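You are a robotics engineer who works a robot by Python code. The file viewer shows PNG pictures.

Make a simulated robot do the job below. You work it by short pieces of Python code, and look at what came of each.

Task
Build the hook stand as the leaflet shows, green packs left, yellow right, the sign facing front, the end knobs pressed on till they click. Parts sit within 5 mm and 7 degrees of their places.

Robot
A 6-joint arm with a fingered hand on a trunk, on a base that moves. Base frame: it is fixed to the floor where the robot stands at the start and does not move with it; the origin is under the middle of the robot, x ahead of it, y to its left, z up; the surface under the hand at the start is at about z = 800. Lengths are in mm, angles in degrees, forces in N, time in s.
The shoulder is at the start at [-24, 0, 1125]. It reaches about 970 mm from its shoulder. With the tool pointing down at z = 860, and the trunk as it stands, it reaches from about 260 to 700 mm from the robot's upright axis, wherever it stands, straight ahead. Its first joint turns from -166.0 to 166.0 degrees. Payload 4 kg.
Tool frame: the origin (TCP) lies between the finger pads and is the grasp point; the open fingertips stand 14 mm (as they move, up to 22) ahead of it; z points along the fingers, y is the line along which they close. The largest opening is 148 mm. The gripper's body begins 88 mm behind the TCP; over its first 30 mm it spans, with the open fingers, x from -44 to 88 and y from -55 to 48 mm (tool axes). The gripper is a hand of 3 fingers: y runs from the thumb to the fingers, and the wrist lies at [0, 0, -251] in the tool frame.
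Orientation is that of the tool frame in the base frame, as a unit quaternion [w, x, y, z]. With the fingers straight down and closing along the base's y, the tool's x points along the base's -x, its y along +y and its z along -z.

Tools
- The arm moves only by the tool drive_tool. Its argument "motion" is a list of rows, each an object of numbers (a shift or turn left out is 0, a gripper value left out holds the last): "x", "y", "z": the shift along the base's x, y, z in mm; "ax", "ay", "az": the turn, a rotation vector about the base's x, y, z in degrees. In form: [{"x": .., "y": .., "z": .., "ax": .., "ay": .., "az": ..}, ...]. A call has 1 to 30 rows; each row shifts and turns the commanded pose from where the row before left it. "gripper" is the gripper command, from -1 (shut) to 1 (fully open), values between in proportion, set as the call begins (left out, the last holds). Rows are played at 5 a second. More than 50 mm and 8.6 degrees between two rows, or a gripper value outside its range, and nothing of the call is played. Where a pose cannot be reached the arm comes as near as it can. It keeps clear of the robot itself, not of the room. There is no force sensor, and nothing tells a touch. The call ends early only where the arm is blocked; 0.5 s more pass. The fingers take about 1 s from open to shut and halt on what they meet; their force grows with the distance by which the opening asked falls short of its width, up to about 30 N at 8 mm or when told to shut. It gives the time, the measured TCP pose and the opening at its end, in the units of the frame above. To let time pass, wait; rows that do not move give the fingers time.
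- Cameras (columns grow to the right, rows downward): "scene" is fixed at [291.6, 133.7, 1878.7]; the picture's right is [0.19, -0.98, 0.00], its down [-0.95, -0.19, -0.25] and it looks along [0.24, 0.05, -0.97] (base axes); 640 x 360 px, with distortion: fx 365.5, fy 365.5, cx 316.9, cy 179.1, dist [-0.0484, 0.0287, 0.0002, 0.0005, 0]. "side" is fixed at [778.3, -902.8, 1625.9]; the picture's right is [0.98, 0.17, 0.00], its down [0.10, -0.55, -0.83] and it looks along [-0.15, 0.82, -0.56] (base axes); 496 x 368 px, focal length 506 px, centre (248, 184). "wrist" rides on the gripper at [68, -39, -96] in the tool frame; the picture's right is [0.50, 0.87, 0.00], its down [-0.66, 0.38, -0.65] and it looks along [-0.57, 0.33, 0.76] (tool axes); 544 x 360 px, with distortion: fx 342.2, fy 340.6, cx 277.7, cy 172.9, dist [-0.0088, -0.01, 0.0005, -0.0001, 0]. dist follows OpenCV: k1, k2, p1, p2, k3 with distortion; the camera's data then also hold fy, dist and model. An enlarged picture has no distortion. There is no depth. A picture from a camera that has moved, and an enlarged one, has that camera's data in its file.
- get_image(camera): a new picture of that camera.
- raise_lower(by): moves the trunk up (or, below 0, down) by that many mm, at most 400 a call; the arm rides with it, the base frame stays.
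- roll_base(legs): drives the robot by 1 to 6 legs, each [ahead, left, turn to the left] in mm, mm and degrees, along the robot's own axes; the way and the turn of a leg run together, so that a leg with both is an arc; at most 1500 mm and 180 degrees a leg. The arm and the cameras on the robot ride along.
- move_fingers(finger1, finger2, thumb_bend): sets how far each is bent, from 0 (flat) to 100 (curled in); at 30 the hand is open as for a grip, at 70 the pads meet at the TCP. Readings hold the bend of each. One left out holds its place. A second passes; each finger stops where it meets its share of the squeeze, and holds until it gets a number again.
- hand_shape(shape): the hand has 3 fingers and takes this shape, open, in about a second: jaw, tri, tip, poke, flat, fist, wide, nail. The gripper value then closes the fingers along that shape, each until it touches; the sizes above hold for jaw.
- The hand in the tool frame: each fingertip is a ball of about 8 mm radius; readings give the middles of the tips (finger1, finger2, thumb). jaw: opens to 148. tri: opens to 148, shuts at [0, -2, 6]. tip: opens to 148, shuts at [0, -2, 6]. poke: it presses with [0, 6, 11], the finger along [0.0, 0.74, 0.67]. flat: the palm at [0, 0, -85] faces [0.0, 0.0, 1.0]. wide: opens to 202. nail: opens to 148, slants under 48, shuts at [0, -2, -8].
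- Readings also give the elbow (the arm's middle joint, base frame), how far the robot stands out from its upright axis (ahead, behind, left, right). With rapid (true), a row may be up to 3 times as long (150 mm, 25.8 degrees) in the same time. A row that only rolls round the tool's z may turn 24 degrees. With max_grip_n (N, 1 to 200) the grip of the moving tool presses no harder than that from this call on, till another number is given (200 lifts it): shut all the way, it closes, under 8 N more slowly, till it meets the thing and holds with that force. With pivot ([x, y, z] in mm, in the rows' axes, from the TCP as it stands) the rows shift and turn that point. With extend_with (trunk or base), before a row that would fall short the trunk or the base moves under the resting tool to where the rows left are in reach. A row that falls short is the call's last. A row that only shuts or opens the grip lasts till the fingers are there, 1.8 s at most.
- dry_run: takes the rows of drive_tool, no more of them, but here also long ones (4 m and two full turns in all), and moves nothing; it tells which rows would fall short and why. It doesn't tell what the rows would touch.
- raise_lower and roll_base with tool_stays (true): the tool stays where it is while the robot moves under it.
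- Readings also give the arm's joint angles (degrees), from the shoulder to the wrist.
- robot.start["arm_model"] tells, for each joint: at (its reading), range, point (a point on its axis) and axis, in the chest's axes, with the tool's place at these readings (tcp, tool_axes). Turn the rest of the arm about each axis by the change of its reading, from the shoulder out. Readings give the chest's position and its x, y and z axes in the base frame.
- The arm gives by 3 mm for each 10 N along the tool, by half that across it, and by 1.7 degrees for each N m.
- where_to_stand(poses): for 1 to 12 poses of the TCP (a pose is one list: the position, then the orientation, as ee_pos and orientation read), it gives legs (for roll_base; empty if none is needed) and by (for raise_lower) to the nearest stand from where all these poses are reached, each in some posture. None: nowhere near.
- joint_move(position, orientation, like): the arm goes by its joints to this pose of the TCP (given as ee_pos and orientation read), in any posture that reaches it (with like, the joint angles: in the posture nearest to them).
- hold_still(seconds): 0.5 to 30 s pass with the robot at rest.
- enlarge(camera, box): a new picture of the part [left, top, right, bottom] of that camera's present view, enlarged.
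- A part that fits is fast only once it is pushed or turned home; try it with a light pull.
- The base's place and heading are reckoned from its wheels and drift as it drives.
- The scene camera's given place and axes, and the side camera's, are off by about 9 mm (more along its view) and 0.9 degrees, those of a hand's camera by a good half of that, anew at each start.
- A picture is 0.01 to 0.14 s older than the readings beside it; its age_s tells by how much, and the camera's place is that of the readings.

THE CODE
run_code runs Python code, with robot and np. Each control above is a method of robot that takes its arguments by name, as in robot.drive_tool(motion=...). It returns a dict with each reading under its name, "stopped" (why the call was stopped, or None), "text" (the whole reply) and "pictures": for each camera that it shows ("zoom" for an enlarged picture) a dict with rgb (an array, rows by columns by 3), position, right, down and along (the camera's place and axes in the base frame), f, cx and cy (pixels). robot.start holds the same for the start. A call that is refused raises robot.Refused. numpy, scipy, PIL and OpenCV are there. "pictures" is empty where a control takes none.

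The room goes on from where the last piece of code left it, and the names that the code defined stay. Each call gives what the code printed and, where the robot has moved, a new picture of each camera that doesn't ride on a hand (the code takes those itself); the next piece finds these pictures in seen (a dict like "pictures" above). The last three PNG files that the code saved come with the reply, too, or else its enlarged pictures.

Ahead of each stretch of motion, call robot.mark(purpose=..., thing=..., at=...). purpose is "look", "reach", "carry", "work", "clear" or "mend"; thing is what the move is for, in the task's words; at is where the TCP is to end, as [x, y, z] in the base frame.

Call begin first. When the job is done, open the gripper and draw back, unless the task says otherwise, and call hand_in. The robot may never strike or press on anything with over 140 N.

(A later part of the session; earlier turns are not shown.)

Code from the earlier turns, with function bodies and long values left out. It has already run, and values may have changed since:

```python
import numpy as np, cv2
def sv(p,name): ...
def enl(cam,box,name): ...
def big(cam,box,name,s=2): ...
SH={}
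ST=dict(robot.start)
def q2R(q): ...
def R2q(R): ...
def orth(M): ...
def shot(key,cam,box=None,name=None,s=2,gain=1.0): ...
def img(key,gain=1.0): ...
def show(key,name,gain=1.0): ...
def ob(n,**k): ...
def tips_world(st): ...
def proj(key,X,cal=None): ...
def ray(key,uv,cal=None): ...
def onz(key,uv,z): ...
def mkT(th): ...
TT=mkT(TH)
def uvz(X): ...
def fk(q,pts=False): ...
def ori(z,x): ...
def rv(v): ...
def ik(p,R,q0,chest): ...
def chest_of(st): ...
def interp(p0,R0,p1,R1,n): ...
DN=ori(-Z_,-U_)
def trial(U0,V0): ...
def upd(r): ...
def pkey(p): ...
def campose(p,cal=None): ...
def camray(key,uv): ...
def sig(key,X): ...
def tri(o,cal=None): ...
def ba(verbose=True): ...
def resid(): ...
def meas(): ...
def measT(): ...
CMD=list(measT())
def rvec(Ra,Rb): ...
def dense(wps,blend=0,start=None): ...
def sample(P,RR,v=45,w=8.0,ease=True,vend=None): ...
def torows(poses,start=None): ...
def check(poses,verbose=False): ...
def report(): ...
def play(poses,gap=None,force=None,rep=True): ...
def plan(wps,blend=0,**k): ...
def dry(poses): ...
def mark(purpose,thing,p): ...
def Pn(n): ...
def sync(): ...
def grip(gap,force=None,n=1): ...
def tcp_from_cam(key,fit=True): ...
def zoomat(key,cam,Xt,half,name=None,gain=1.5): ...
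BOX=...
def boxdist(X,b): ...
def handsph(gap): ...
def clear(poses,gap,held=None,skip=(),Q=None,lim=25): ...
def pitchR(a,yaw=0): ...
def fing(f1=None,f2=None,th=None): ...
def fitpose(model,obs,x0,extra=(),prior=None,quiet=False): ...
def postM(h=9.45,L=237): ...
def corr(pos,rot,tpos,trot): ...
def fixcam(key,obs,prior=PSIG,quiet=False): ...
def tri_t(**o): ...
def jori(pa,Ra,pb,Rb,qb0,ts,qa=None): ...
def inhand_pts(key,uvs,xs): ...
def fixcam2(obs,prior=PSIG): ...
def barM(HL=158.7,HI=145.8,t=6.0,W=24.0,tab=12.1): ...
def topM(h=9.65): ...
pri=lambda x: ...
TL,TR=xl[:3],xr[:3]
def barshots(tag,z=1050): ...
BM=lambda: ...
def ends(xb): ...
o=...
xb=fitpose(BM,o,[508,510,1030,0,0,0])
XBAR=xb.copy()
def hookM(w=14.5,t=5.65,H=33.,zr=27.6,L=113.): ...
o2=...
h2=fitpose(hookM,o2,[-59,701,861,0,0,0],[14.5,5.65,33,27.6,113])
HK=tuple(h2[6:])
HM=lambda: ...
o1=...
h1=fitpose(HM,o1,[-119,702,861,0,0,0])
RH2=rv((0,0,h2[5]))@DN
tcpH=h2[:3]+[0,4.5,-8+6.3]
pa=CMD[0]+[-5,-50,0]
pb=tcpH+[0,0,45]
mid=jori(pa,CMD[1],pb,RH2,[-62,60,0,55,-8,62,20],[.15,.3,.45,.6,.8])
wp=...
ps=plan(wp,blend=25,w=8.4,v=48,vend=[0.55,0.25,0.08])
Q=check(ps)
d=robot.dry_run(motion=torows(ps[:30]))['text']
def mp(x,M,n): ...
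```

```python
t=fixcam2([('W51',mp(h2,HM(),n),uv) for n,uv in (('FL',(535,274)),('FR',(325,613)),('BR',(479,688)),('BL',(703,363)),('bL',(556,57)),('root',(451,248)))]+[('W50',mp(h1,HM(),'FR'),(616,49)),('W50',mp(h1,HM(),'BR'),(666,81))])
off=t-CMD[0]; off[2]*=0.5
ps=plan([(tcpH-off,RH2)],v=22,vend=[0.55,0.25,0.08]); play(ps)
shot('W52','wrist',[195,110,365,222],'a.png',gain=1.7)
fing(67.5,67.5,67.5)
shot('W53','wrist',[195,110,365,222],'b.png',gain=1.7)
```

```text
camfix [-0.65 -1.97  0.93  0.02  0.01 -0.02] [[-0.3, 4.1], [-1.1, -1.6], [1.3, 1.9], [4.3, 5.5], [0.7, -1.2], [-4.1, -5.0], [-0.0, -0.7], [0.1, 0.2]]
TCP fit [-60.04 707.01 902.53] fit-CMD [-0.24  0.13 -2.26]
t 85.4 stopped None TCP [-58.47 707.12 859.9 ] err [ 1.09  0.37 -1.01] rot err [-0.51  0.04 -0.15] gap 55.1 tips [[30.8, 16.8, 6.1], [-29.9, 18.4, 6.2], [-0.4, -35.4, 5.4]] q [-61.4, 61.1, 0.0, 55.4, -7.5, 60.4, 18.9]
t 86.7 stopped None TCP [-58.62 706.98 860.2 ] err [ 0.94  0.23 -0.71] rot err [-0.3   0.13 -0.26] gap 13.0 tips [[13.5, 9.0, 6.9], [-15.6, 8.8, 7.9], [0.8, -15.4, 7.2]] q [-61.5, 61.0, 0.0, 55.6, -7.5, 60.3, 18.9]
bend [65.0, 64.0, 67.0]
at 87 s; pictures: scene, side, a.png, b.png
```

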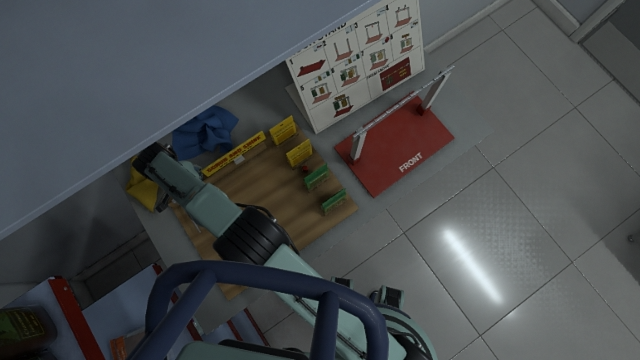

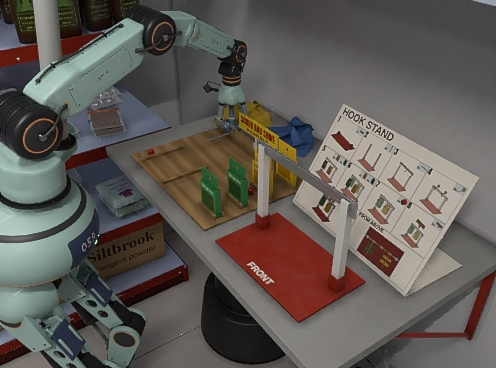

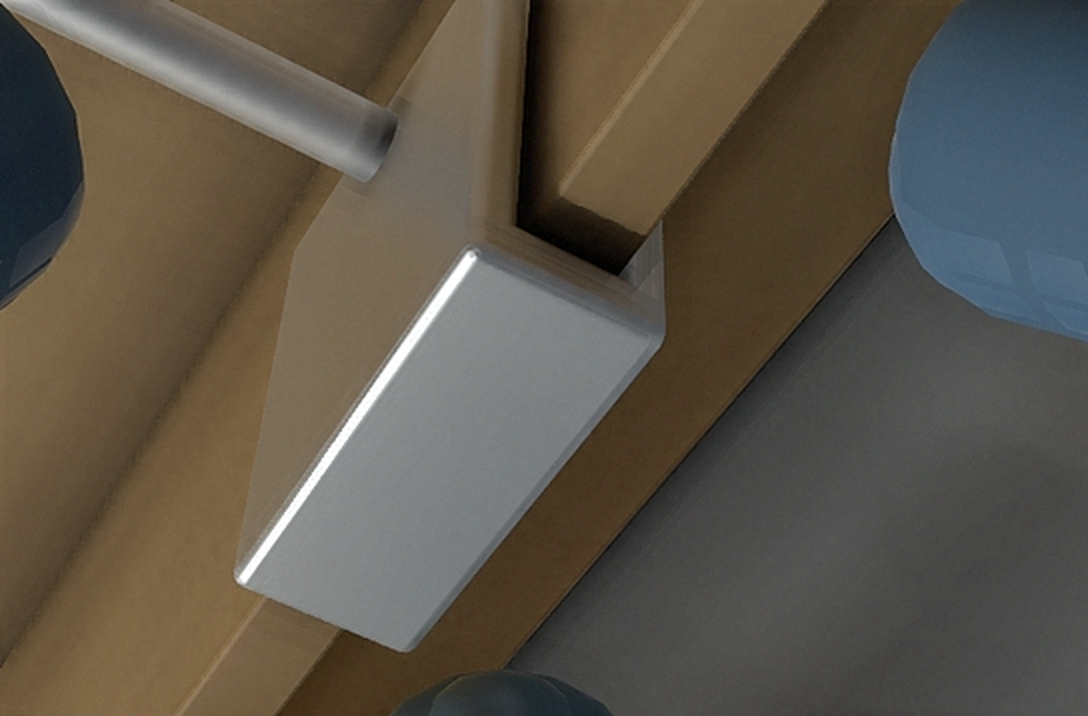

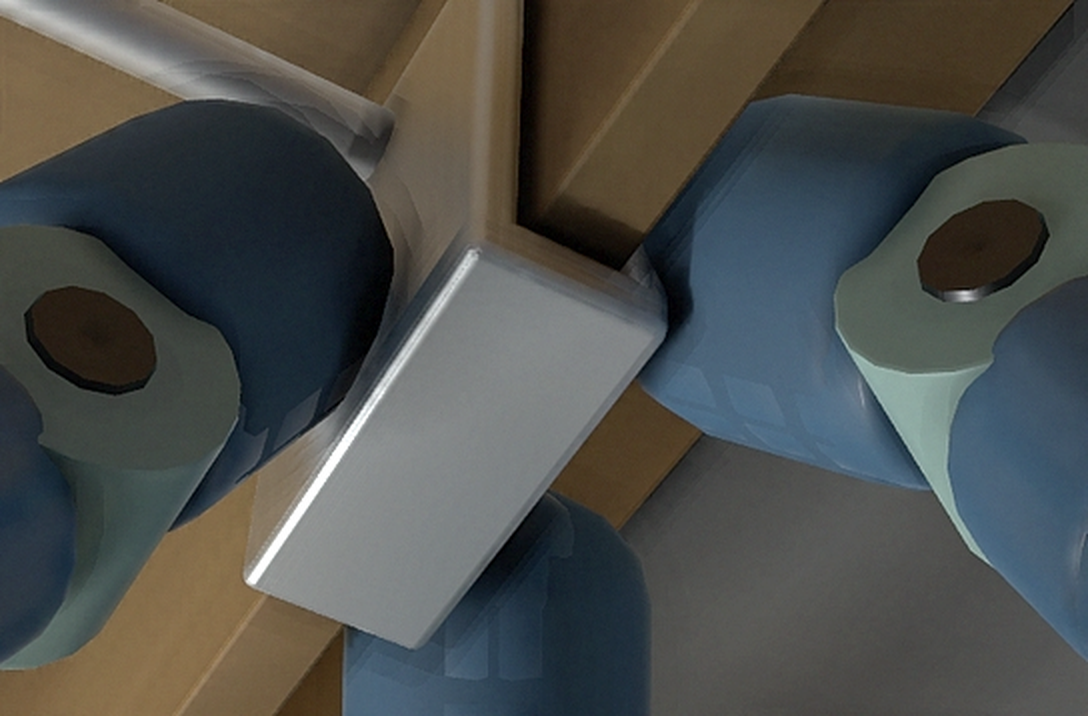

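```python
mark('carry','first hook',(581.6,512,1052))
play(plan([(CMD[0]+[0,-0.8,8],CMD[1]),(CMD[0]+[0,-1.2,45],CMD[1])],v=13,vend=[0.6]))
shot('W54','wrist',None,'a.png',gain=1.6)
zoomat('S54','side',(-60,665,885),32,'b.png',gain=1.7)
```

```text
t 88.1 stopped None TCP [-58.2  706.69 905.4 ] err [ 1.36  1.14 -0.51] rot err [-0.36 -0.02 -0.26] gap 10.8 tips [[11.9, 8.3, 6.1], [-11.5, 8.1, 6.1], [0.9, -15.4, 6.5]] q [-62.0, 57.0, 0.0, 55.7, -7.3, 64.1, 18.9]
at 88 s; pictures: scene, side, a.png, b.png
```

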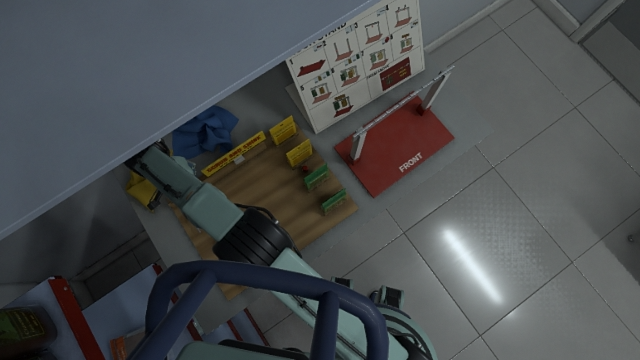

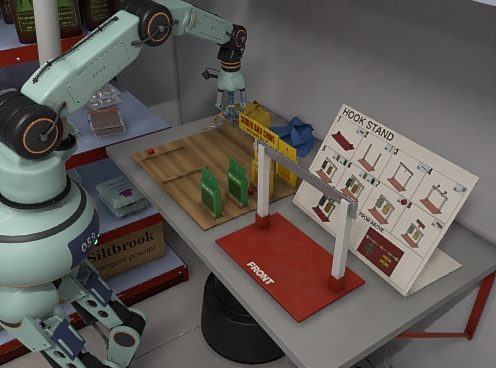

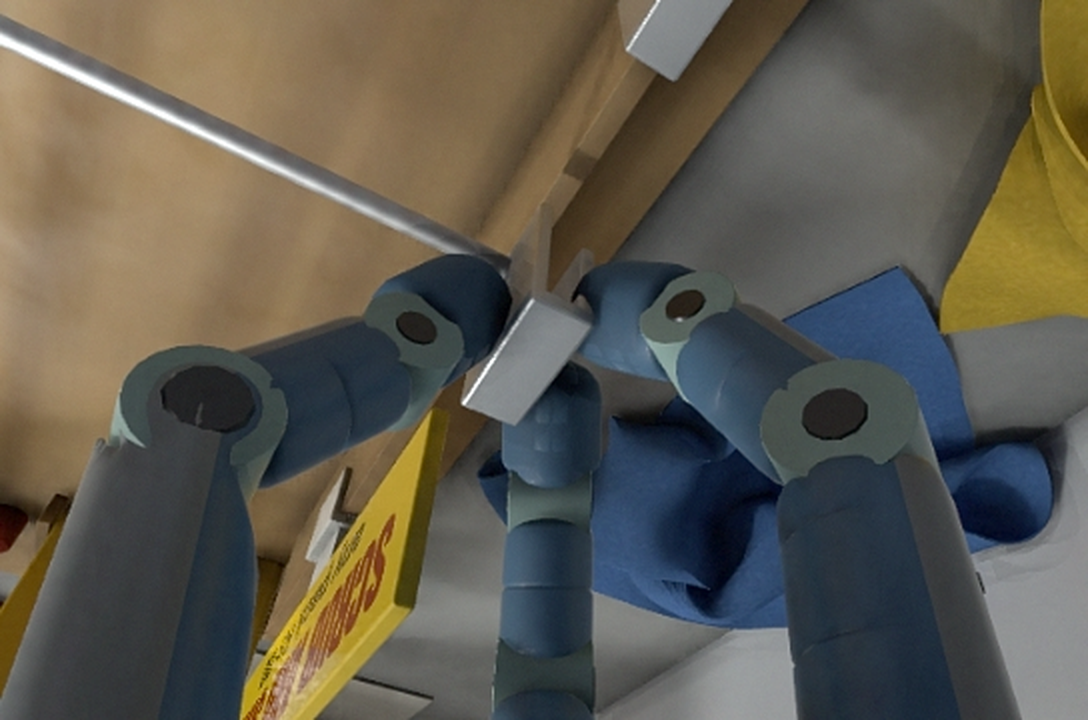

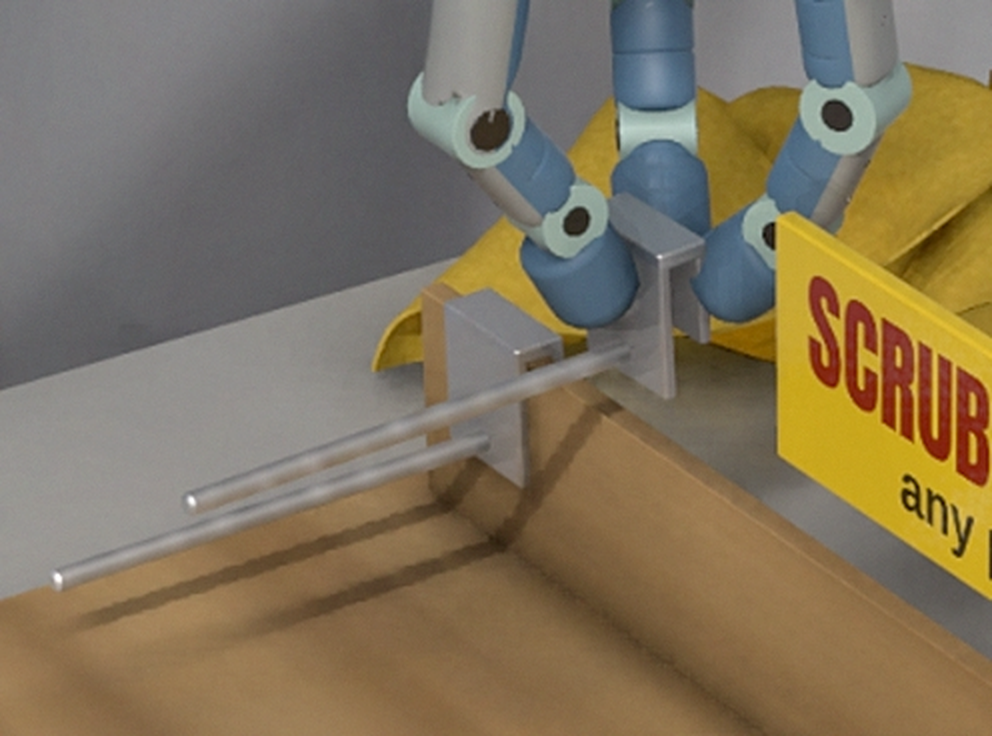

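```python
hookH=np.array([(x,y,z,3) for x in (-13,13) for y,z in ((-8,29),(1,20),(-4,0))]+[(0,y,26,3) for y in np.linspace(-15,-115,8)])
def barpt(u,v=0,z=0): return XBAR[:3]+rv(XBAR[3:6])@np.array([u,v,23.8+z])
RS=rv((0,0,0.5))@DN
def hookhover(u,dz): return barpt(u)+[0,0,dz]-RS@np.array([0,-3.6,-1.8])
tgt=hookhover(73.5,42)
wp=[(CMD[0]+[-3,-15,55],CMD[1]),((90,590,1040),RS),((270,500,1108),RS),((480,490,1112),RS),(tgt+[0,0,10],RS),(tgt,RS)]
ps=plan(wp,blend=40,v=46,vend=[0.55,0.25,0.08]); Q=check(ps); clear(ps,11,hookH,Q=Q,lim=40)
d=robot.dry_run(motion=torows(ps[:30]))['text']; print(d)
```

```text
rows 20 ik err 0.0 end q [ -1.  41.   0.  48.  -0.  84. -46.] max dq [ 6.  7.  0. 12.  1.  5.  6.] min|q6| 60.0
clearance (mm,row) {('hand', 'sign'): (18, 0), ('held', 'rail'): (32, 0), ('held', 'sign'): (27, 1), ('hand', 'cab'): (25, 11), ('arm', 'cab'): (38, 13), ('hand', 'xbar'): (22, 19), ('held', 'postL'): (31, 12), ('held', 'xbar'): (4, 19), ('held', 'postR'): (37, 19)}
every row is in reach
fingertips at the last pose, as now bent (base frame): [[772.0, -15.0, 1087.0], [789.0, -31.0, 1087.0], [765.0, -40.0, 1087.0]]
at 88 s; pictures: scene, side
```

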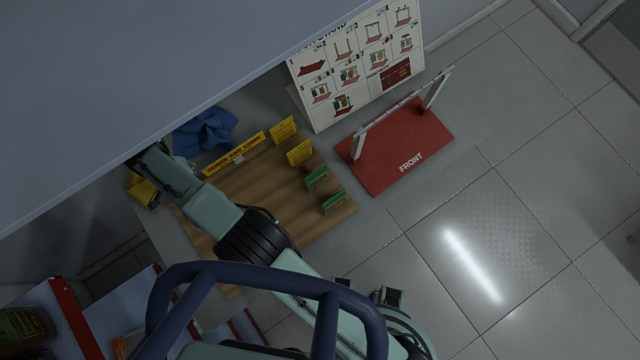

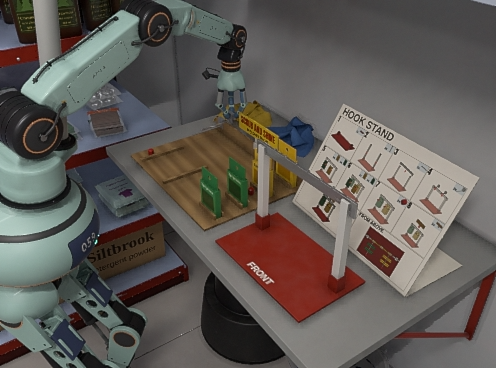

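```python
wp=[(CMD[0]+[-3,-15,55],CMD[1]),((90,580,1030),RS),((270,470,1095),RS),((490,465,1102),RS),(tgt+[0,-8,7],RS),(tgt,RS)]
ps=plan(wp,blend=36,v=46,vend=[0.55,0.25,0.08]); Q=check(ps); clear(ps,11,hookH,Q=Q,lim=45)
play(ps)
shot('K1w','wrist',[185,70,365,220],'a.png',gain=1.5)
zoomat('K1s','side',(582,475,1066),36,'b.png',gain=1.3)
zoomat('K1c','scene',(582,470,1070),40,'c.png',gain=1.6)
```

```text
rows 20 ik err 0.0 end q [ -1.  41.   0.  48.  -0.  84. -46.] max dq [ 6.  8.  0. 13.  1.  6.  6.] min|q6| 57.0
clearance (mm,row) {('hand', 'sign'): (18, 0), ('held', 'rail'): (32, 0), ('held', 'sign'): (28, 1), ('hand', 'postL'): (40, 12), ('hand', 'xbar'): (22, 19), ('held', 'postL'): (38, 12), ('held', 'xbar'): (4, 19), ('hand', 'cab'): (33, 17), ('held', 'postR'): (37, 19)}
t 92.4 stopped None TCP [ 581.01  513.11 1093.8 ] err [-0.58 -0.57  0.44] rot err [-0.21 -0.09  0.03] gap 10.1 tips [[11.7, 6.9, 5.9], [-10.0, 8.0, 7.0], [0.9, -15.4, 6.5]] q [-0.9, 40.4, 0.0, 48.8, -0.2, 83.1, -46.1]
at 92 s; pictures: scene, side, a.png, b.png, c.png
```

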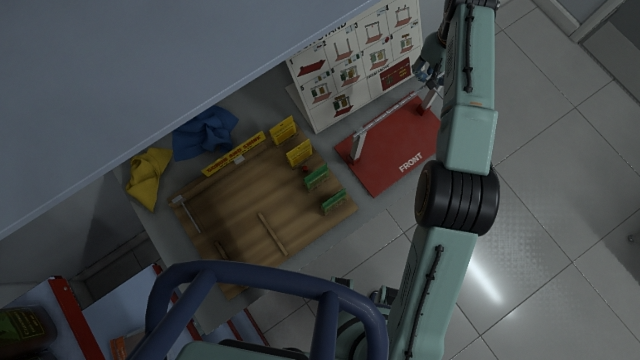

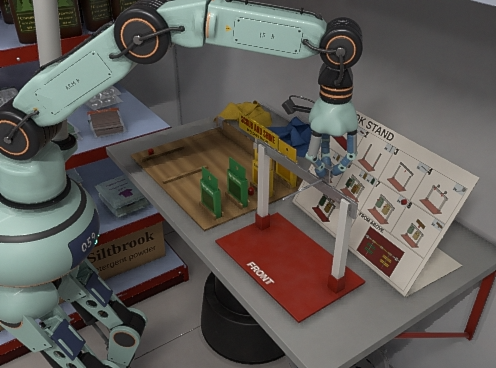

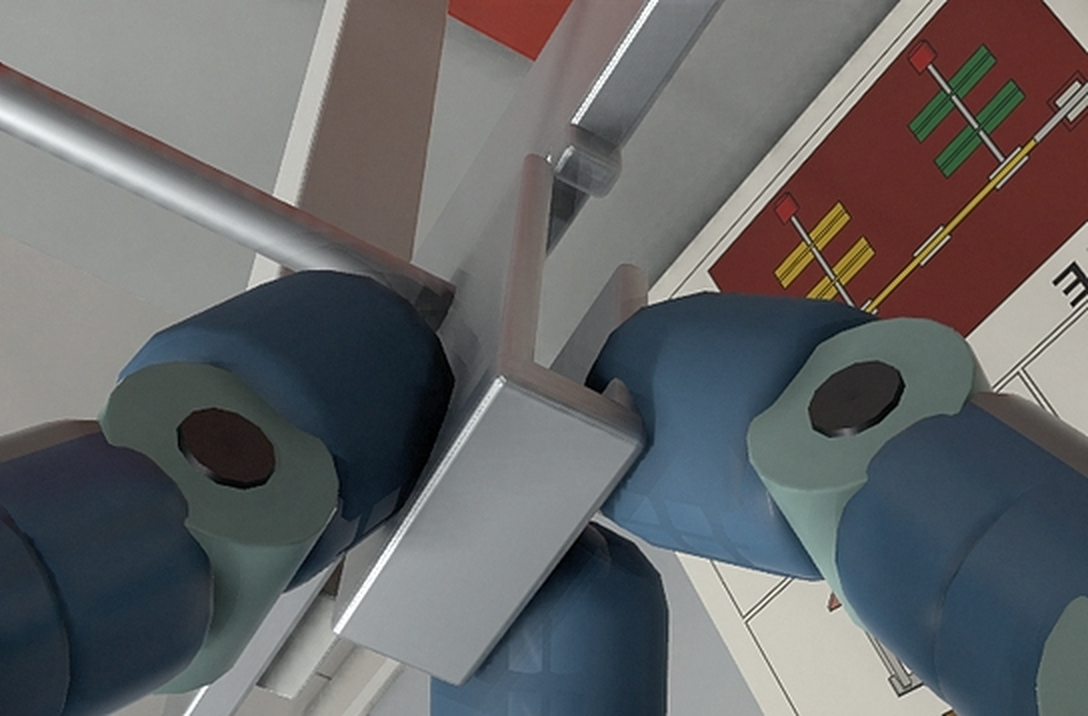

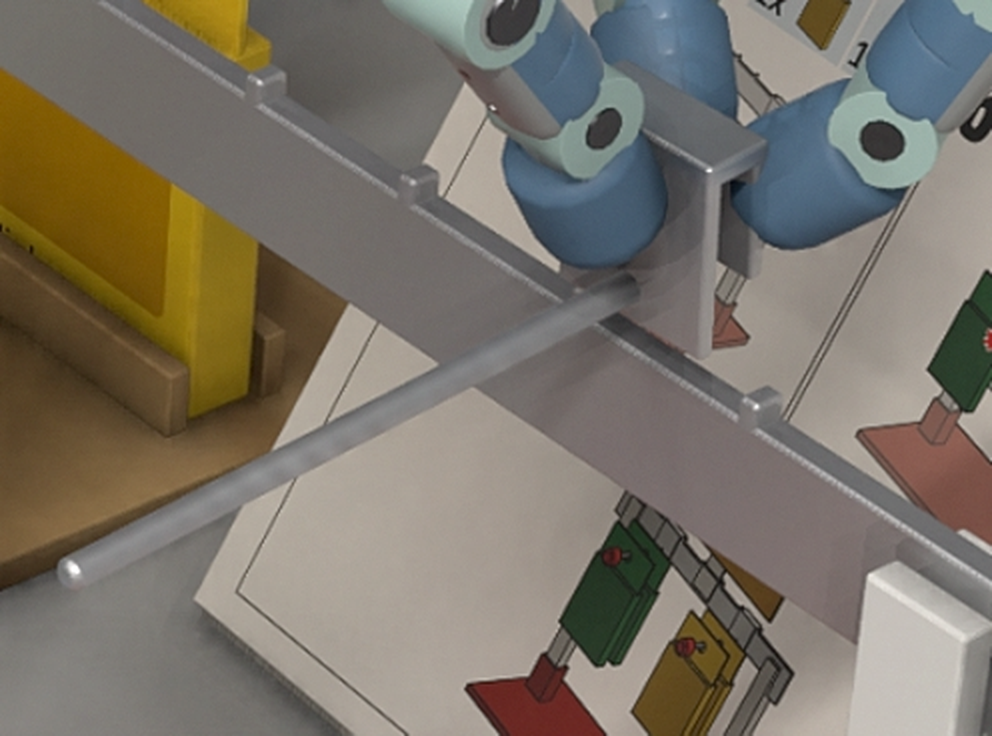

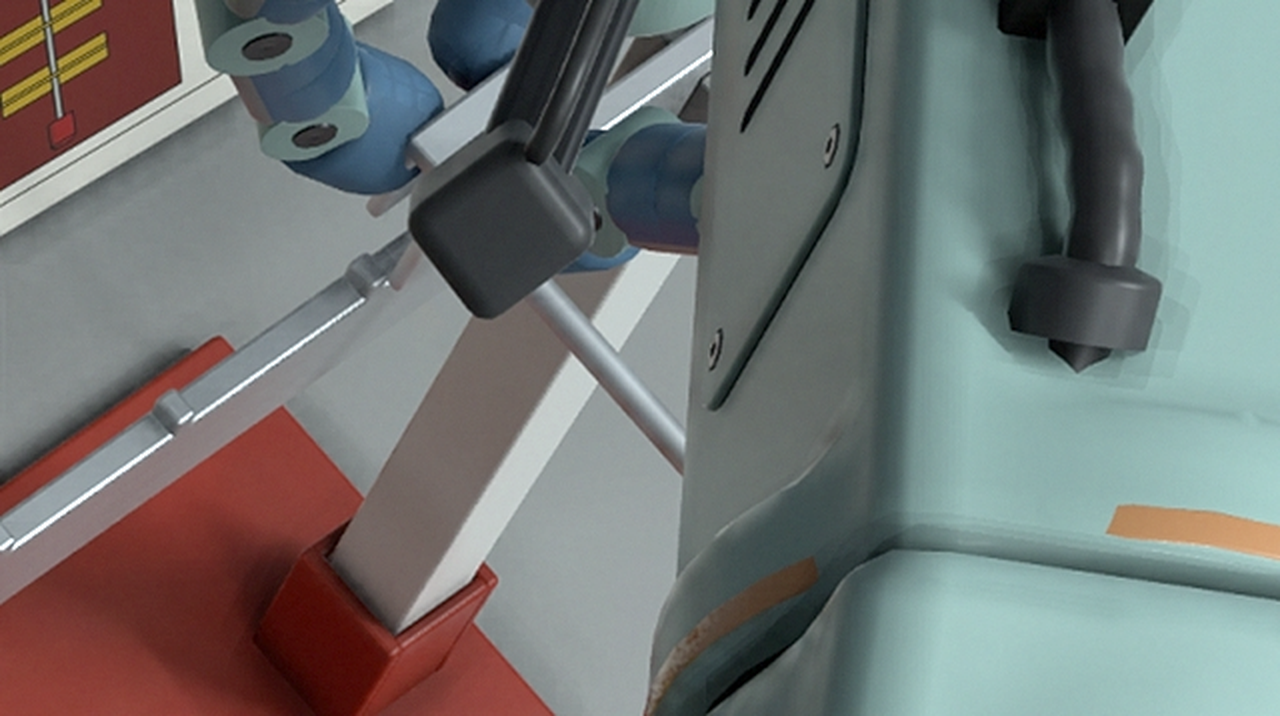

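```python
print([uvz(onz('W45',uv,823.7)) for uv in ((512,277),(492,307),(286,647),(272,668),(449,243),(428,272))])
def nib(i,a,f,top):
    u=[-91.7,-56.1,-17.6,17.6,56.1,91.7][i-1]+(1.8 if a=='R' else -1.8); return barpt(u,-2.75 if f=='F' else 2.75,4.3 if top else 0)
for k in ('K1s','K1c','K1w'):
    print(k,[(i,a,f,tp,proj(k,TT@nib(i,a,f,tp)).round(0).tolist()) for i,a,f,tp in ((4,'R','F',1),(5,'L','F',0),(5,'L','B',0),(5,'R','B',1),(5,'R','F',1),(6,'R','F',1))])
HM=lambda:{**hookM(*HK),'kL':(-HK[0],HK[1],-HB),'kR':(HK[0],HK[1],-HB)}
def HM2(hb): return {**hookM(*HK),'kL':(-HK[0],HK[1],-hb),'kR':(HK[0],HK[1],-hb)}
o=[('K1s','FR',(711,173)),('K1s','BR',(766,141)),('K1s','bR',(702,358)),('K1s','tip',(67,575)),('K1s','root',(632,289)),('K1s','kR',(762,270)),
('K1c','BL',(411,140)),('K1c','bL',(396,292)),
('K1w','FL',(501,378)),('K1w','BL',(645,441)),('K1w','FR',(334,633)),('K1w','BR',(455,686)),('K1w','bL',(530,152)),('K1w','kL',(641,264))]
x=fitpose(HM2,o,[581,510,1095,0,0,0],[23]); print(x[:3]-barpt(73.9))
```

```text
[array([-13.87, 500.97, 823.7 ]), array([-11.33, 500.86, 823.7 ]), array([ 21.84, 500.62, 823.7 ]), array([ 24.3 , 500.53, 823.7 ]), array([-14.12, 496.67, 823.7 ]), array([-11.65, 496.42, 823.7 ])]
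K1s [(4, 'R', 'F', 1, [411.0, 184.0]), (5, 'L', 'F', 0, [565.0, 310.0]), (5, 'L', 'B', 0, [592.0, 298.0]), (5, 'R', 'B', 1, [611.0, 285.0]), (5, 'R', 'F', 1, [583.0, 297.0]), (6, 'R', 'F', 1, [751.0, 406.0])]
K1c [(4, 'R', 'F', 1, [195.0, 412.0]), (5, 'L', 'F', 0, [361.0, 302.0]), (5, 'L', 'B', 0, [338.0, 277.0]), (5, 'R', 'B', 1, [363.0, 251.0]), (5, 'R', 'F', 1, [386.0, 277.0]), (6, 'R', 'F', 1, [561.0, 153.0])]
K1w [(4, 'R', 'F', 1, [831.0, -280.0]), (5, 'L', 'F', 0, [590.0, 66.0]), (5, 'L', 'B', 0, [643.0, 95.0]), (5, 'R', 'B', 1, [623.0, 149.0]), (5, 'R', 'F', 1, [570.0, 121.0]), (6, 'R', 'F', 1, [390.0, 396.0])]
pos [ 580.69  507.9  1097.04] rot [2.56 0.81 1.27] extra [22.53] sd [0.14 0.14 0.18 0.35 0.42 0.16 0.27]
[('K1s', 'FR', [-9.0, 4.0]), ('K1s', 'BR', [-13.0, 0.0]), ('K1s', 'bR', [-3.0, 3.0]), ('K1s', 'tip', [-1.0, 10.0]), ('K1s', 'root', [-5.0, 5.0]), ('K1s', 'kR', [-5.0, 0.0]), ('K1c', 'BL', [-18.0, 22.0]), ('K1c', 'bL', [-17.0, 17.0]), ('K1w', 'FL', [4.0, 13.0]), ('K1w', 'BL', [5.0, 6.0]), ('K1w', 'FR', [9.0, 16.0]), ('K1w', 'BR', [1.0, 14.0]), ('K1w', 'bL', [-1.0, 15.0]), ('K1w', 'kL', [-5.0, 1.0])]
[-1.34 -2.18 43.88]
at 92 s; pictures: none, as the robot has not moved
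```

```python
print(ST['text']); print(tcp_from_cam('K1w',False)[0],measT()[0],CMD[0],SH['K1w']['age_s'])
shot('K1w2','wrist',None,'a.png',gain=1.4)
print(SH['K1w2']['position'],SH['K1w']['position'])
for n,X in (('n4LF',nib(4,'L','F',0)),('n5LF',nib(5,'L','F',0)),('bFR',Pn('bFR')),('bBR',Pn('bBR')),('oRFL',Pn('oRFL')),('postFR',TR+[9.65,-9.65,0])): print(n,proj('K1w2',TT@X))
p,R=measT(); print([proj('K1s',TT@(p+R@np.array(t))).round(0) for t in ST['fingertips']])
```

```text
time: 92.4
ee_pos: [774.6, -29.1, 1093.8]
orientation: [0.0, 0.367, 0.93, -0.002]
finger_gap: 10.1
shape: fingers
bend: [67.0, 68.0, 66.0]
fingertips: [[11.7, 6.9, 5.9], [-10.0, 8.0, 7.0], [0.9, -15.4, 6.5]]
joint angles: [-0.9, 40.4, 0.0, 48.8, -0.2, 83.1, -46.1]
elbow: [426.7, -35.5, 1346.2]
joints allow a turn about the tool's z of: [210.0, -120.0]
trunk travel left (down, up): [-275.0, 42.0]
robot x, y, heading: [150.7, -37.2, 0.1]
stands out: [684.0, 278.0, 333.0, 260.0]
chest position: [92.7, -37.7, 1129.5]
chest axes: [[0.9912, -0.0021, -0.1324], [0.0021, 1.0, 0.0], [0.1324, -0.0002, 0.9912]]
[ 581.97  512.9  1093.36] [ 581.01  513.11 1093.8 ] [ 581.6   513.68 1093.36] 0.036
[ 698.8  -11.8 1189.3] [ 698.8  -11.8 1189.3]
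n4LF [679.89  -1.61]
n5LF [569.64 167.55]
bFR [255.11  -2.78]
bBR [582.76 175.62]
oRFL [487.41  48.77]
postFR [388.56 395.38]
[array([680., 106.]), array([788., 174.]), array([618., 188.])]
at 92 s; pictures: a.png
```

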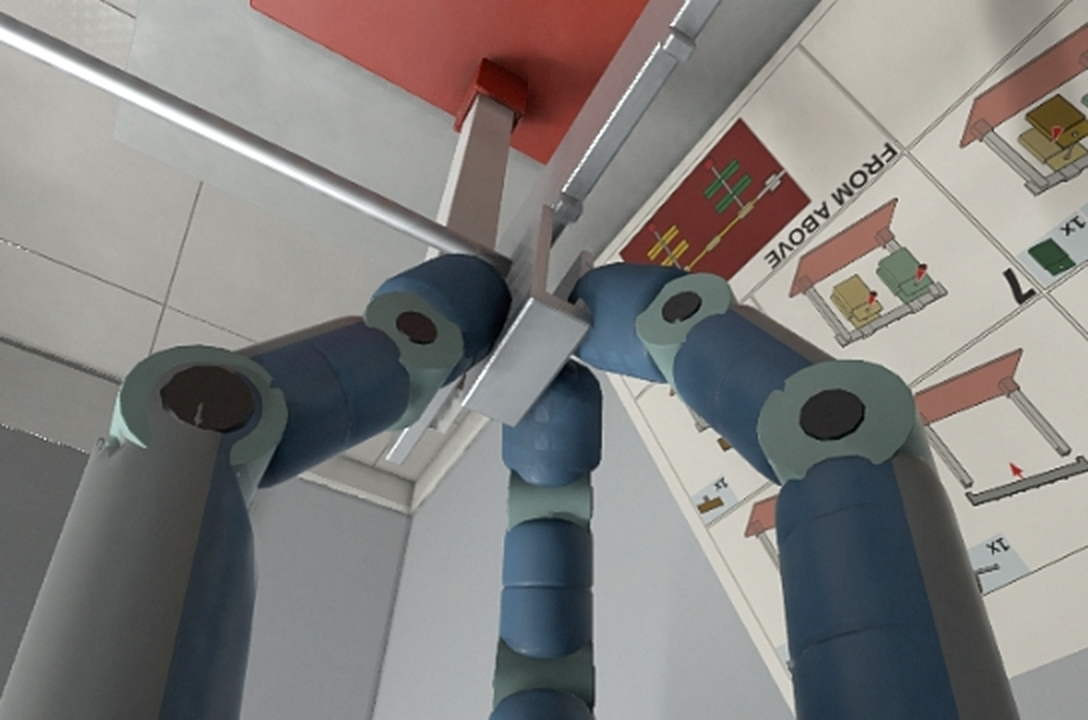

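```python
def nib(i,a,f,top):
    u=[-91.7,-56.1,-17.6,17.6,56.1,91.7][i-1]+(1.4 if a=='R' else -1.4); return barpt(u,-2.75 if f=='F' else 2.75,4.3 if top else 0)
WP=np.array([3,3,3,.3,.3,.3])
shot('K1w3','wrist',[230,0,380,100],'a.png',gain=1.5)
fixcam2([('K1w',nib(5,'L','F',0),(572,125)),('K1w2',nib(4,'L','F',0),(670,27)),('K1w2',Pn('bFR'),(249,6)),('K1w2',Pn('oRFL'),(484,57)),('K1w2',barpt(159.3,-2.75),(386,459)),('K1w2',barpt(159.3,2.75),(401,465))],prior=WP)
x=fitpose(HM2,o,[581,510,1095,0,0,0],[23]); print(x[:3]-barpt(73.9))
```

```text
camfix [ 0.73 -4.65 -1.22 -0.11  0.22  0.12] [[-0.4, 3.4], [0.0, -0.4], [-1.5, 0.2], [1.1, 0.1], [1.1, -0.6], [-1.0, -0.5]]
TCP fit [ 577.8   511.83 1091.39] fit-CMD [-3.79 -1.84 -1.97]
pos [ 577.73  508.09 1094.62] rot [ 2.6  -0.73  2.17] extra [23.08] sd [0.08 0.07 0.1  0.18 0.28 0.16 0.73]
[('K1s', 'FR', [4.0, 1.0]), ('K1s', 'BR', [1.0, -2.0]), ('K1s', 'bR', [6.0, -1.0]), ('K1s', 'tip', [-0.0, -3.0]), ('K1s', 'root', [5.0, -1.0]), ('K1s', 'kR', [6.0, -6.0]), ('K1c', 'BL', [3.0, 1.0]), ('K1c', 'bL', [-2.0, 2.0]), ('K1w', 'FL', [-1.0, 1.0]), ('K1w', 'BL', [1.0, -3.0]), ('K1w', 'FR', [-1.0, -1.0]), ('K1w', 'BR', [-8.0, 0.0]), ('K1w', 'bL', [2.0, -5.0]), ('K1w', 'kL', [-3.0, -10.0])]
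[-4.29 -1.99 41.46]
at 92 s; pictures: a.png
```

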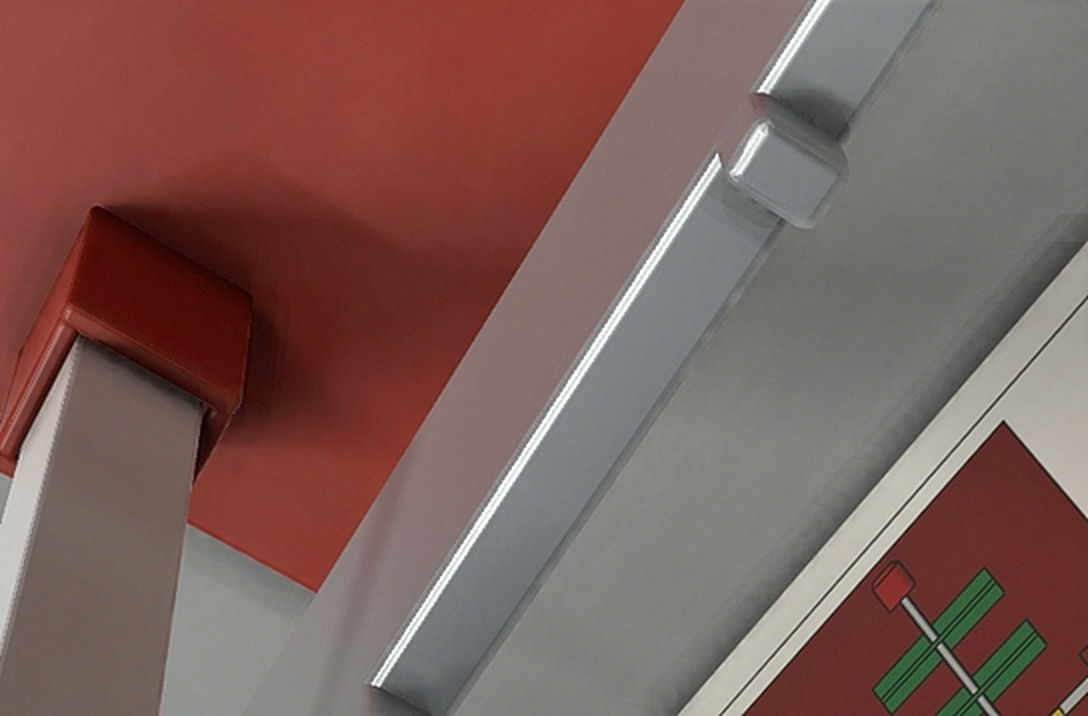

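```python
HM=lambda:HM2(23.0)
t=corr(x[:3],x[3:6],barpt(73.9,-1.6,37),(0,0,0.5)); t2=(t[0]+[0,0,-6],t[1]); t3=(t[0]+[0,0,-11],t[1])
play([t,t2,t3,t3])
shot('K2w','wrist',[205,70,385,220],'a.png',gain=1.5)
zoomat('K2s','side',(582,475,1055),36,'b.png',gain=1.3)
shot('K2w2','wrist',None,'c.png',gain=1.4)
```

```text
t 93.4 stopped None TCP [ 584.49  513.8  1078.3 ] err [-1.54 -0.19  0.67] rot err [ 0.15  0.14 -0.05] gap 10.0 tips [[11.7, 6.9, 5.9], [-10.0, 8.0, 7.0], [0.9, -15.4, 6.5]] q [-1.1, 44.0, 0.0, 44.6, -1.4, 86.1, -44.0]
at 93 s; pictures: scene, side, a.png, b.png, c.png
```

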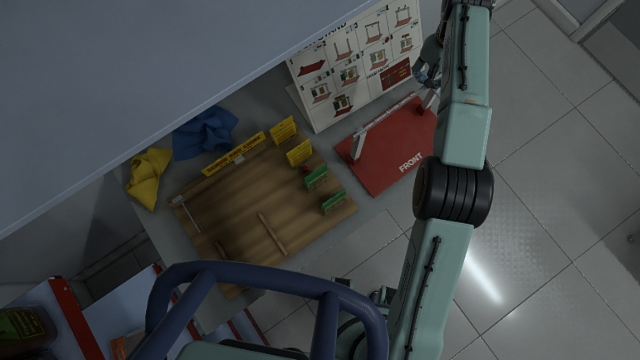

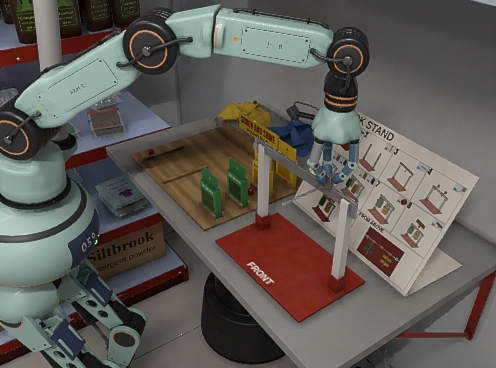

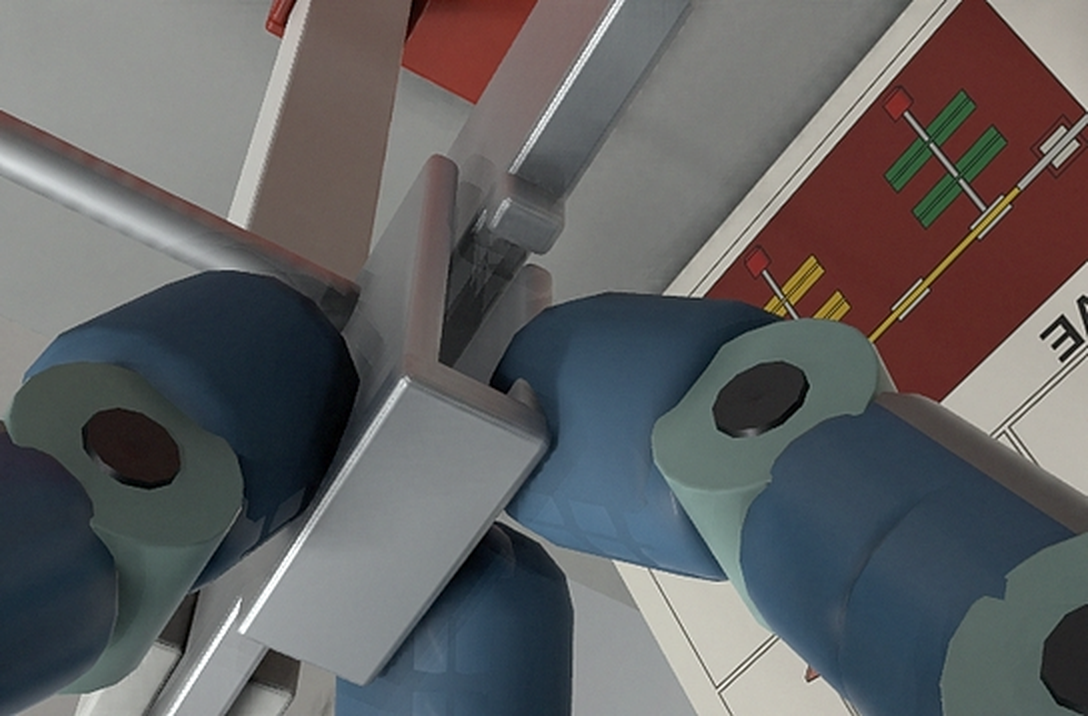

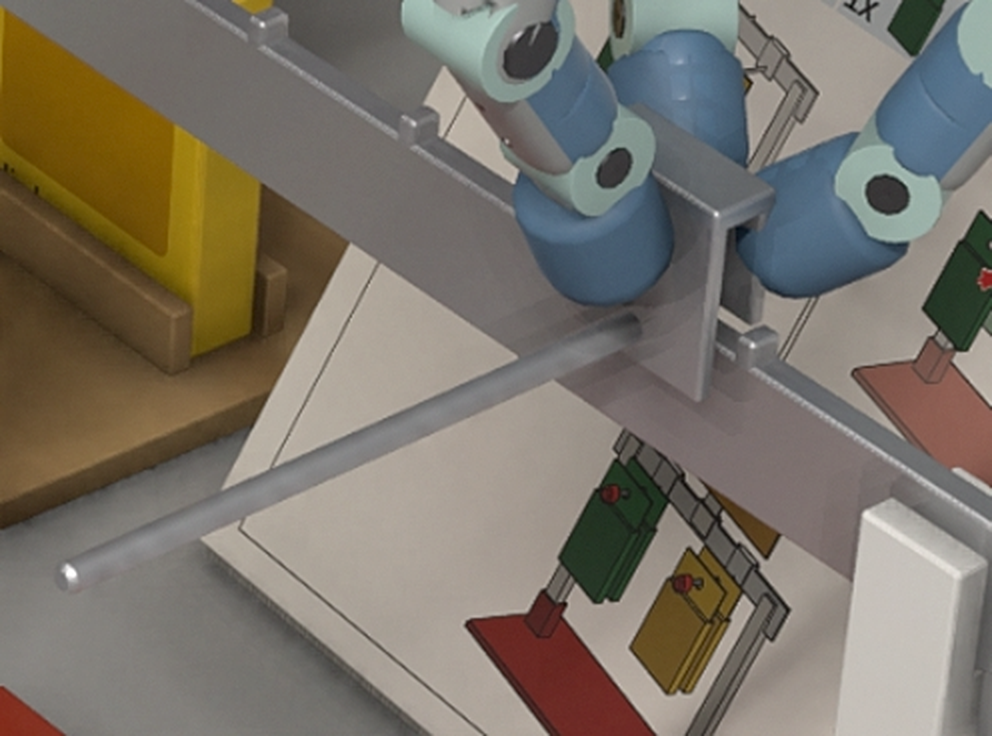

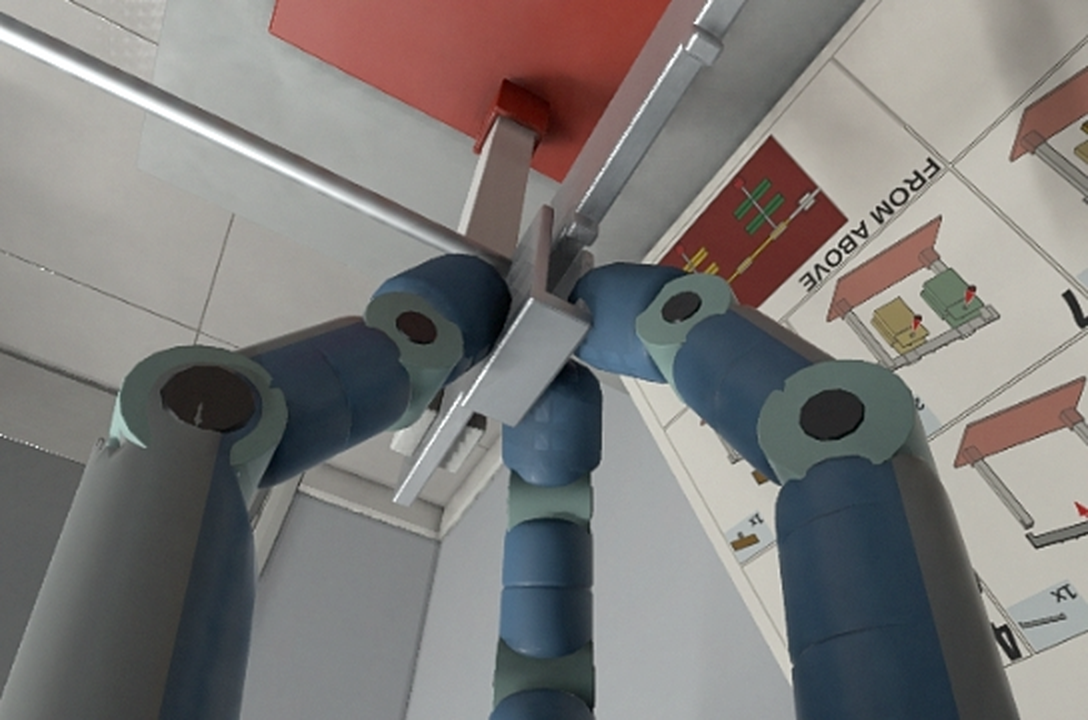

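```python
fixcam2([('K2w',nib(5,'L','F',0),(508,171)),('K2w',nib(5,'L','B',0),(561,202)),('K2w2',nib(4,'L','F',0),(693,23)),('K2w2',Pn('bFR'),(269,32)),('K2w2',Pn('oRFL'),(504,77)),('K2w2',barpt(159.3,-2.75),(392,500)),('K2w2',barpt(159.3,2.75),(408,507))],prior=WP)
o=[('K2s','FR',(718,219)),('K2s','BR',(773,189)),('K2s','bR',(699,403)),('K2s','tip',(65,578)),('K2s','root',(634,327)),('K2s','kR',(762,316)),
('K2w','FL',(407,378)),('K2w','BL',(551,441)),('K2w','FR',(239,633)),('K2w','BR',(362,686)),('K2w','bL',(436,152)),('K2w','kL',(547,266))]
x=fitpose(HM,o,[581,510,1079,0,0,0]); e=x[:3]-barpt(73.9); print(e,'at back plate foot',mp(x,HM(),'kL')-barpt(73.9-14.57,5.78),mp(x,HM(),'kR')-barpt(73.9+14.57,5.78))
```

```text
camfix [ 0.45 -4.09  0.86 -0.15  0.18  0.08] [[2.1, 2.3], [-3.3, 3.6], [1.6, -1.4], [-0.5, 0.5], [0.4, -0.3], [0.9, -1.0], [-1.5, -0.3]]
TCP fit [ 582.97  512.25 1075.54] fit-CMD [-3.06 -1.74 -2.09]
pos [ 582.47  508.49 1079.25] rot [0.2  0.09 0.15] extra [] sd [0.09 0.07 0.11 0.15 0.26 0.15]
[('K2s', 'FR', [2.0, 3.0]), ('K2s', 'BR', [-2.0, -2.0]), ('K2s', 'bR', [3.0, 3.0]), ('K2s', 'tip', [0.0, -1.0]), ('K2s', 'root', [2.0, -2.0]), ('K2s', 'kR', [2.0, -5.0]), ('K2w', 'FL', [0.0, 2.0]), ('K2w', 'BL', [2.0, -2.0]), ('K2w', 'FR', [0.0, 0.0]), ('K2w', 'BR', [-6.0, 1.0]), ('K2w', 'bL', [2.0, -3.0]), ('K2w', 'kL', [-3.0, -7.0])]
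[ 0.45 -1.59 26.09] at back plate foot [ 0.45 -1.42  3.14] [ 0.45 -1.61  3.09]
at 93 s; pictures: none, as the robot has not moved
```

```python
c0=CMD[0].copy(); d=np.array([-0.4,1.65,0])
play([(c0+d+[0,0,-0.5],CMD[1]),(c0+d+[0,0,-3],CMD[1]),(c0+d+[0,0,-7],CMD[1]),(c0+d+[0,0,-11],CMD[1])])
shot('K3w','wrist',[205,70,385,220],'a.png',gain=1.5)
zoomat('K3s','side',(582,475,1045),36,'b.png',gain=1.3)
```

```text
t 94.5 stopped None TCP [ 585.26  516.04 1066.2 ] err [-0.37  0.41 -0.43] rot err [-0.06  0.06 -0.16] gap 10.0 tips [[11.7, 6.9, 5.9], [-10.0, 8.0, 7.0], [0.9, -15.4, 6.5]] q [-1.2, 44.9, 0.0, 44.8, -1.5, 85.0, -43.8]
at 95 s; pictures: scene, side, a.png, b.png
```

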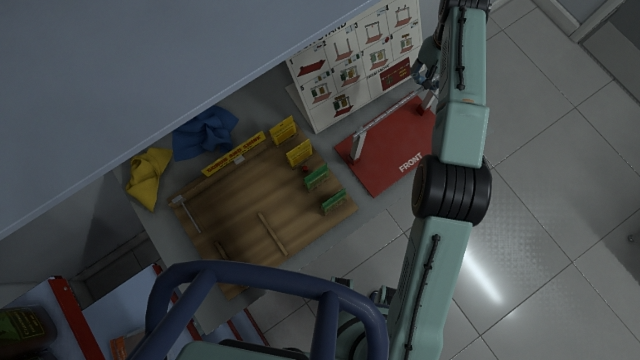

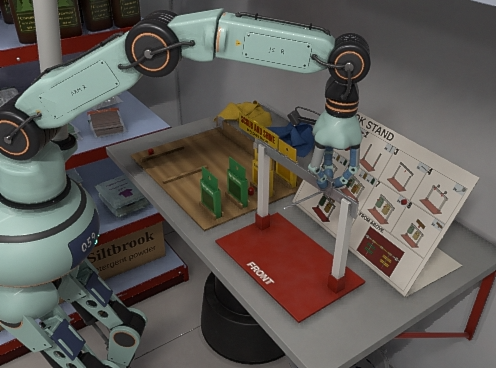

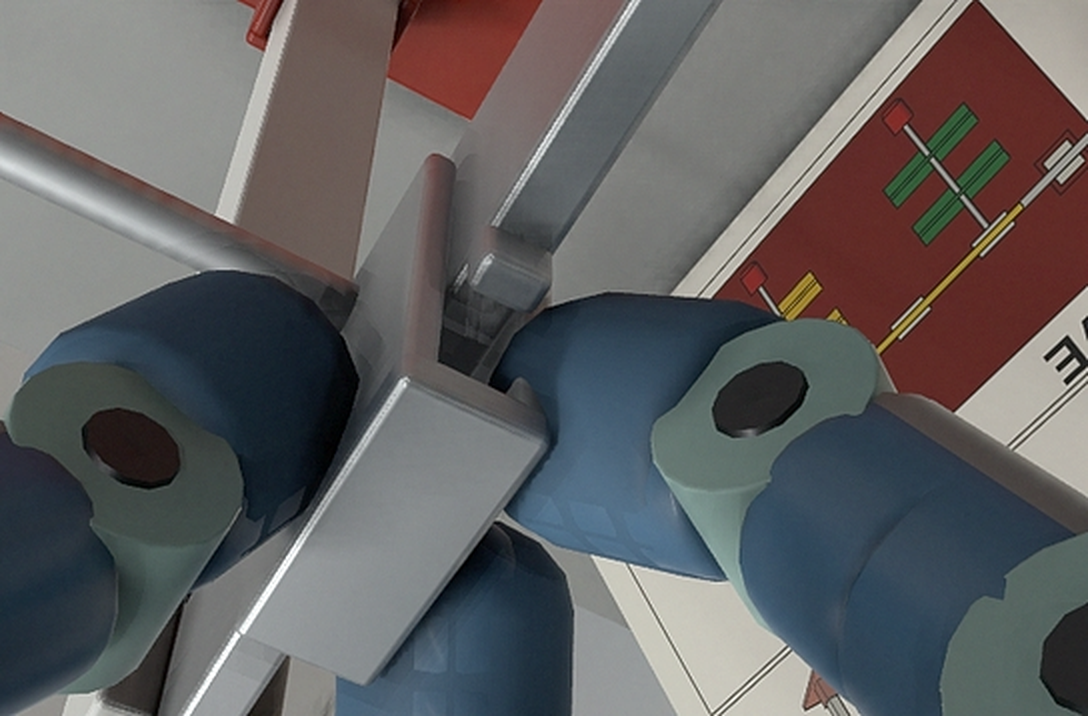

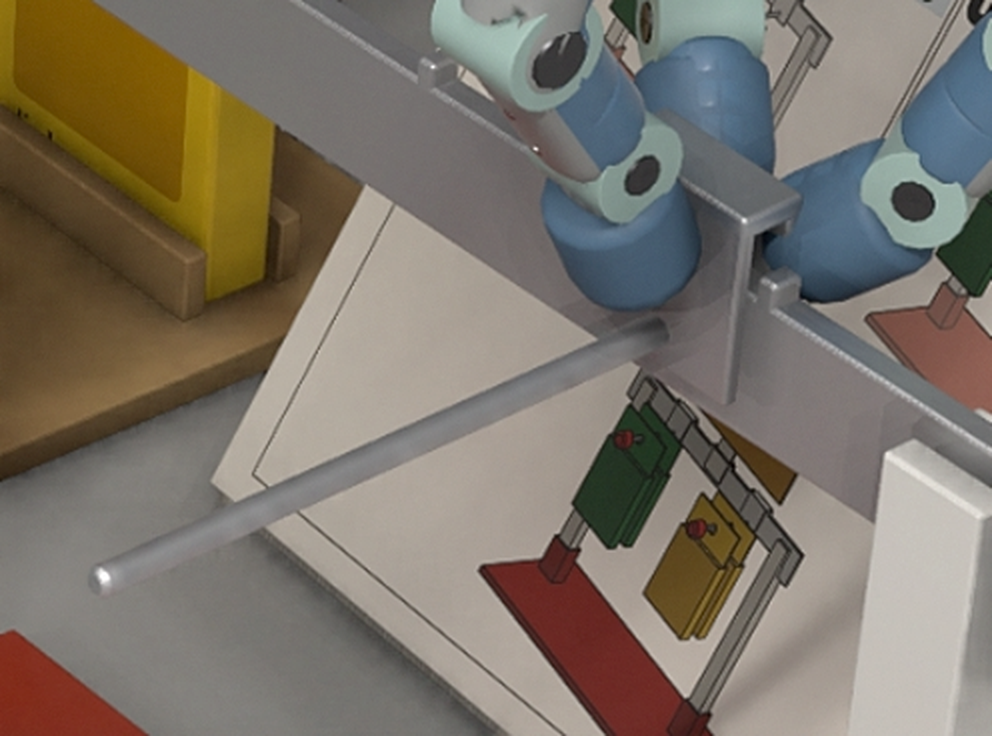

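```python
c0=CMD[0].copy(); mark('work','first hook',c0+[0,0,-13.5])
play([(c0+[0,0,-5],CMD[1]),(c0+[0,0,-10],CMD[1]),(c0+[0,0,-13],CMD[1]),(c0+[0,0,-13.6],CMD[1])])
mark('clear','first hook',c0+[0,0,25])
grip(46)
shot('K4w','wrist',[205,70,385,220],'a.png',gain=1.5)
zoomat('K4s','side',(582,470,1035),36,'b.png',gain=1.3)
```

```text
t 95.6 stopped None TCP [ 586.45  515.52 1053.9 ] err [ 0.82 -0.12  0.87] rot err [ 0.09 -0.   -0.05] gap 10.0 tips [[11.7, 6.9, 5.9], [-10.0, 8.0, 7.0], [0.9, -15.4, 6.5]] q [-1.2, 44.9, 0.0, 46.7, -1.5, 82.9, -43.8]
t 96.8 stopped None TCP [ 585.63  516.95 1053.5 ] err [0.   1.32 0.47] rot err [ 0.09 -0.   -0.05] gap 47.2 tips [[27.0, 16.0, 5.2], [-27.9, 15.5, 6.2], [0.1, -31.1, 6.8]] q [-1.2, 45.0, 0.0, 47.1, -1.5, 82.7, -43.8]
at 97 s; pictures: scene, side, a.png, b.png
```

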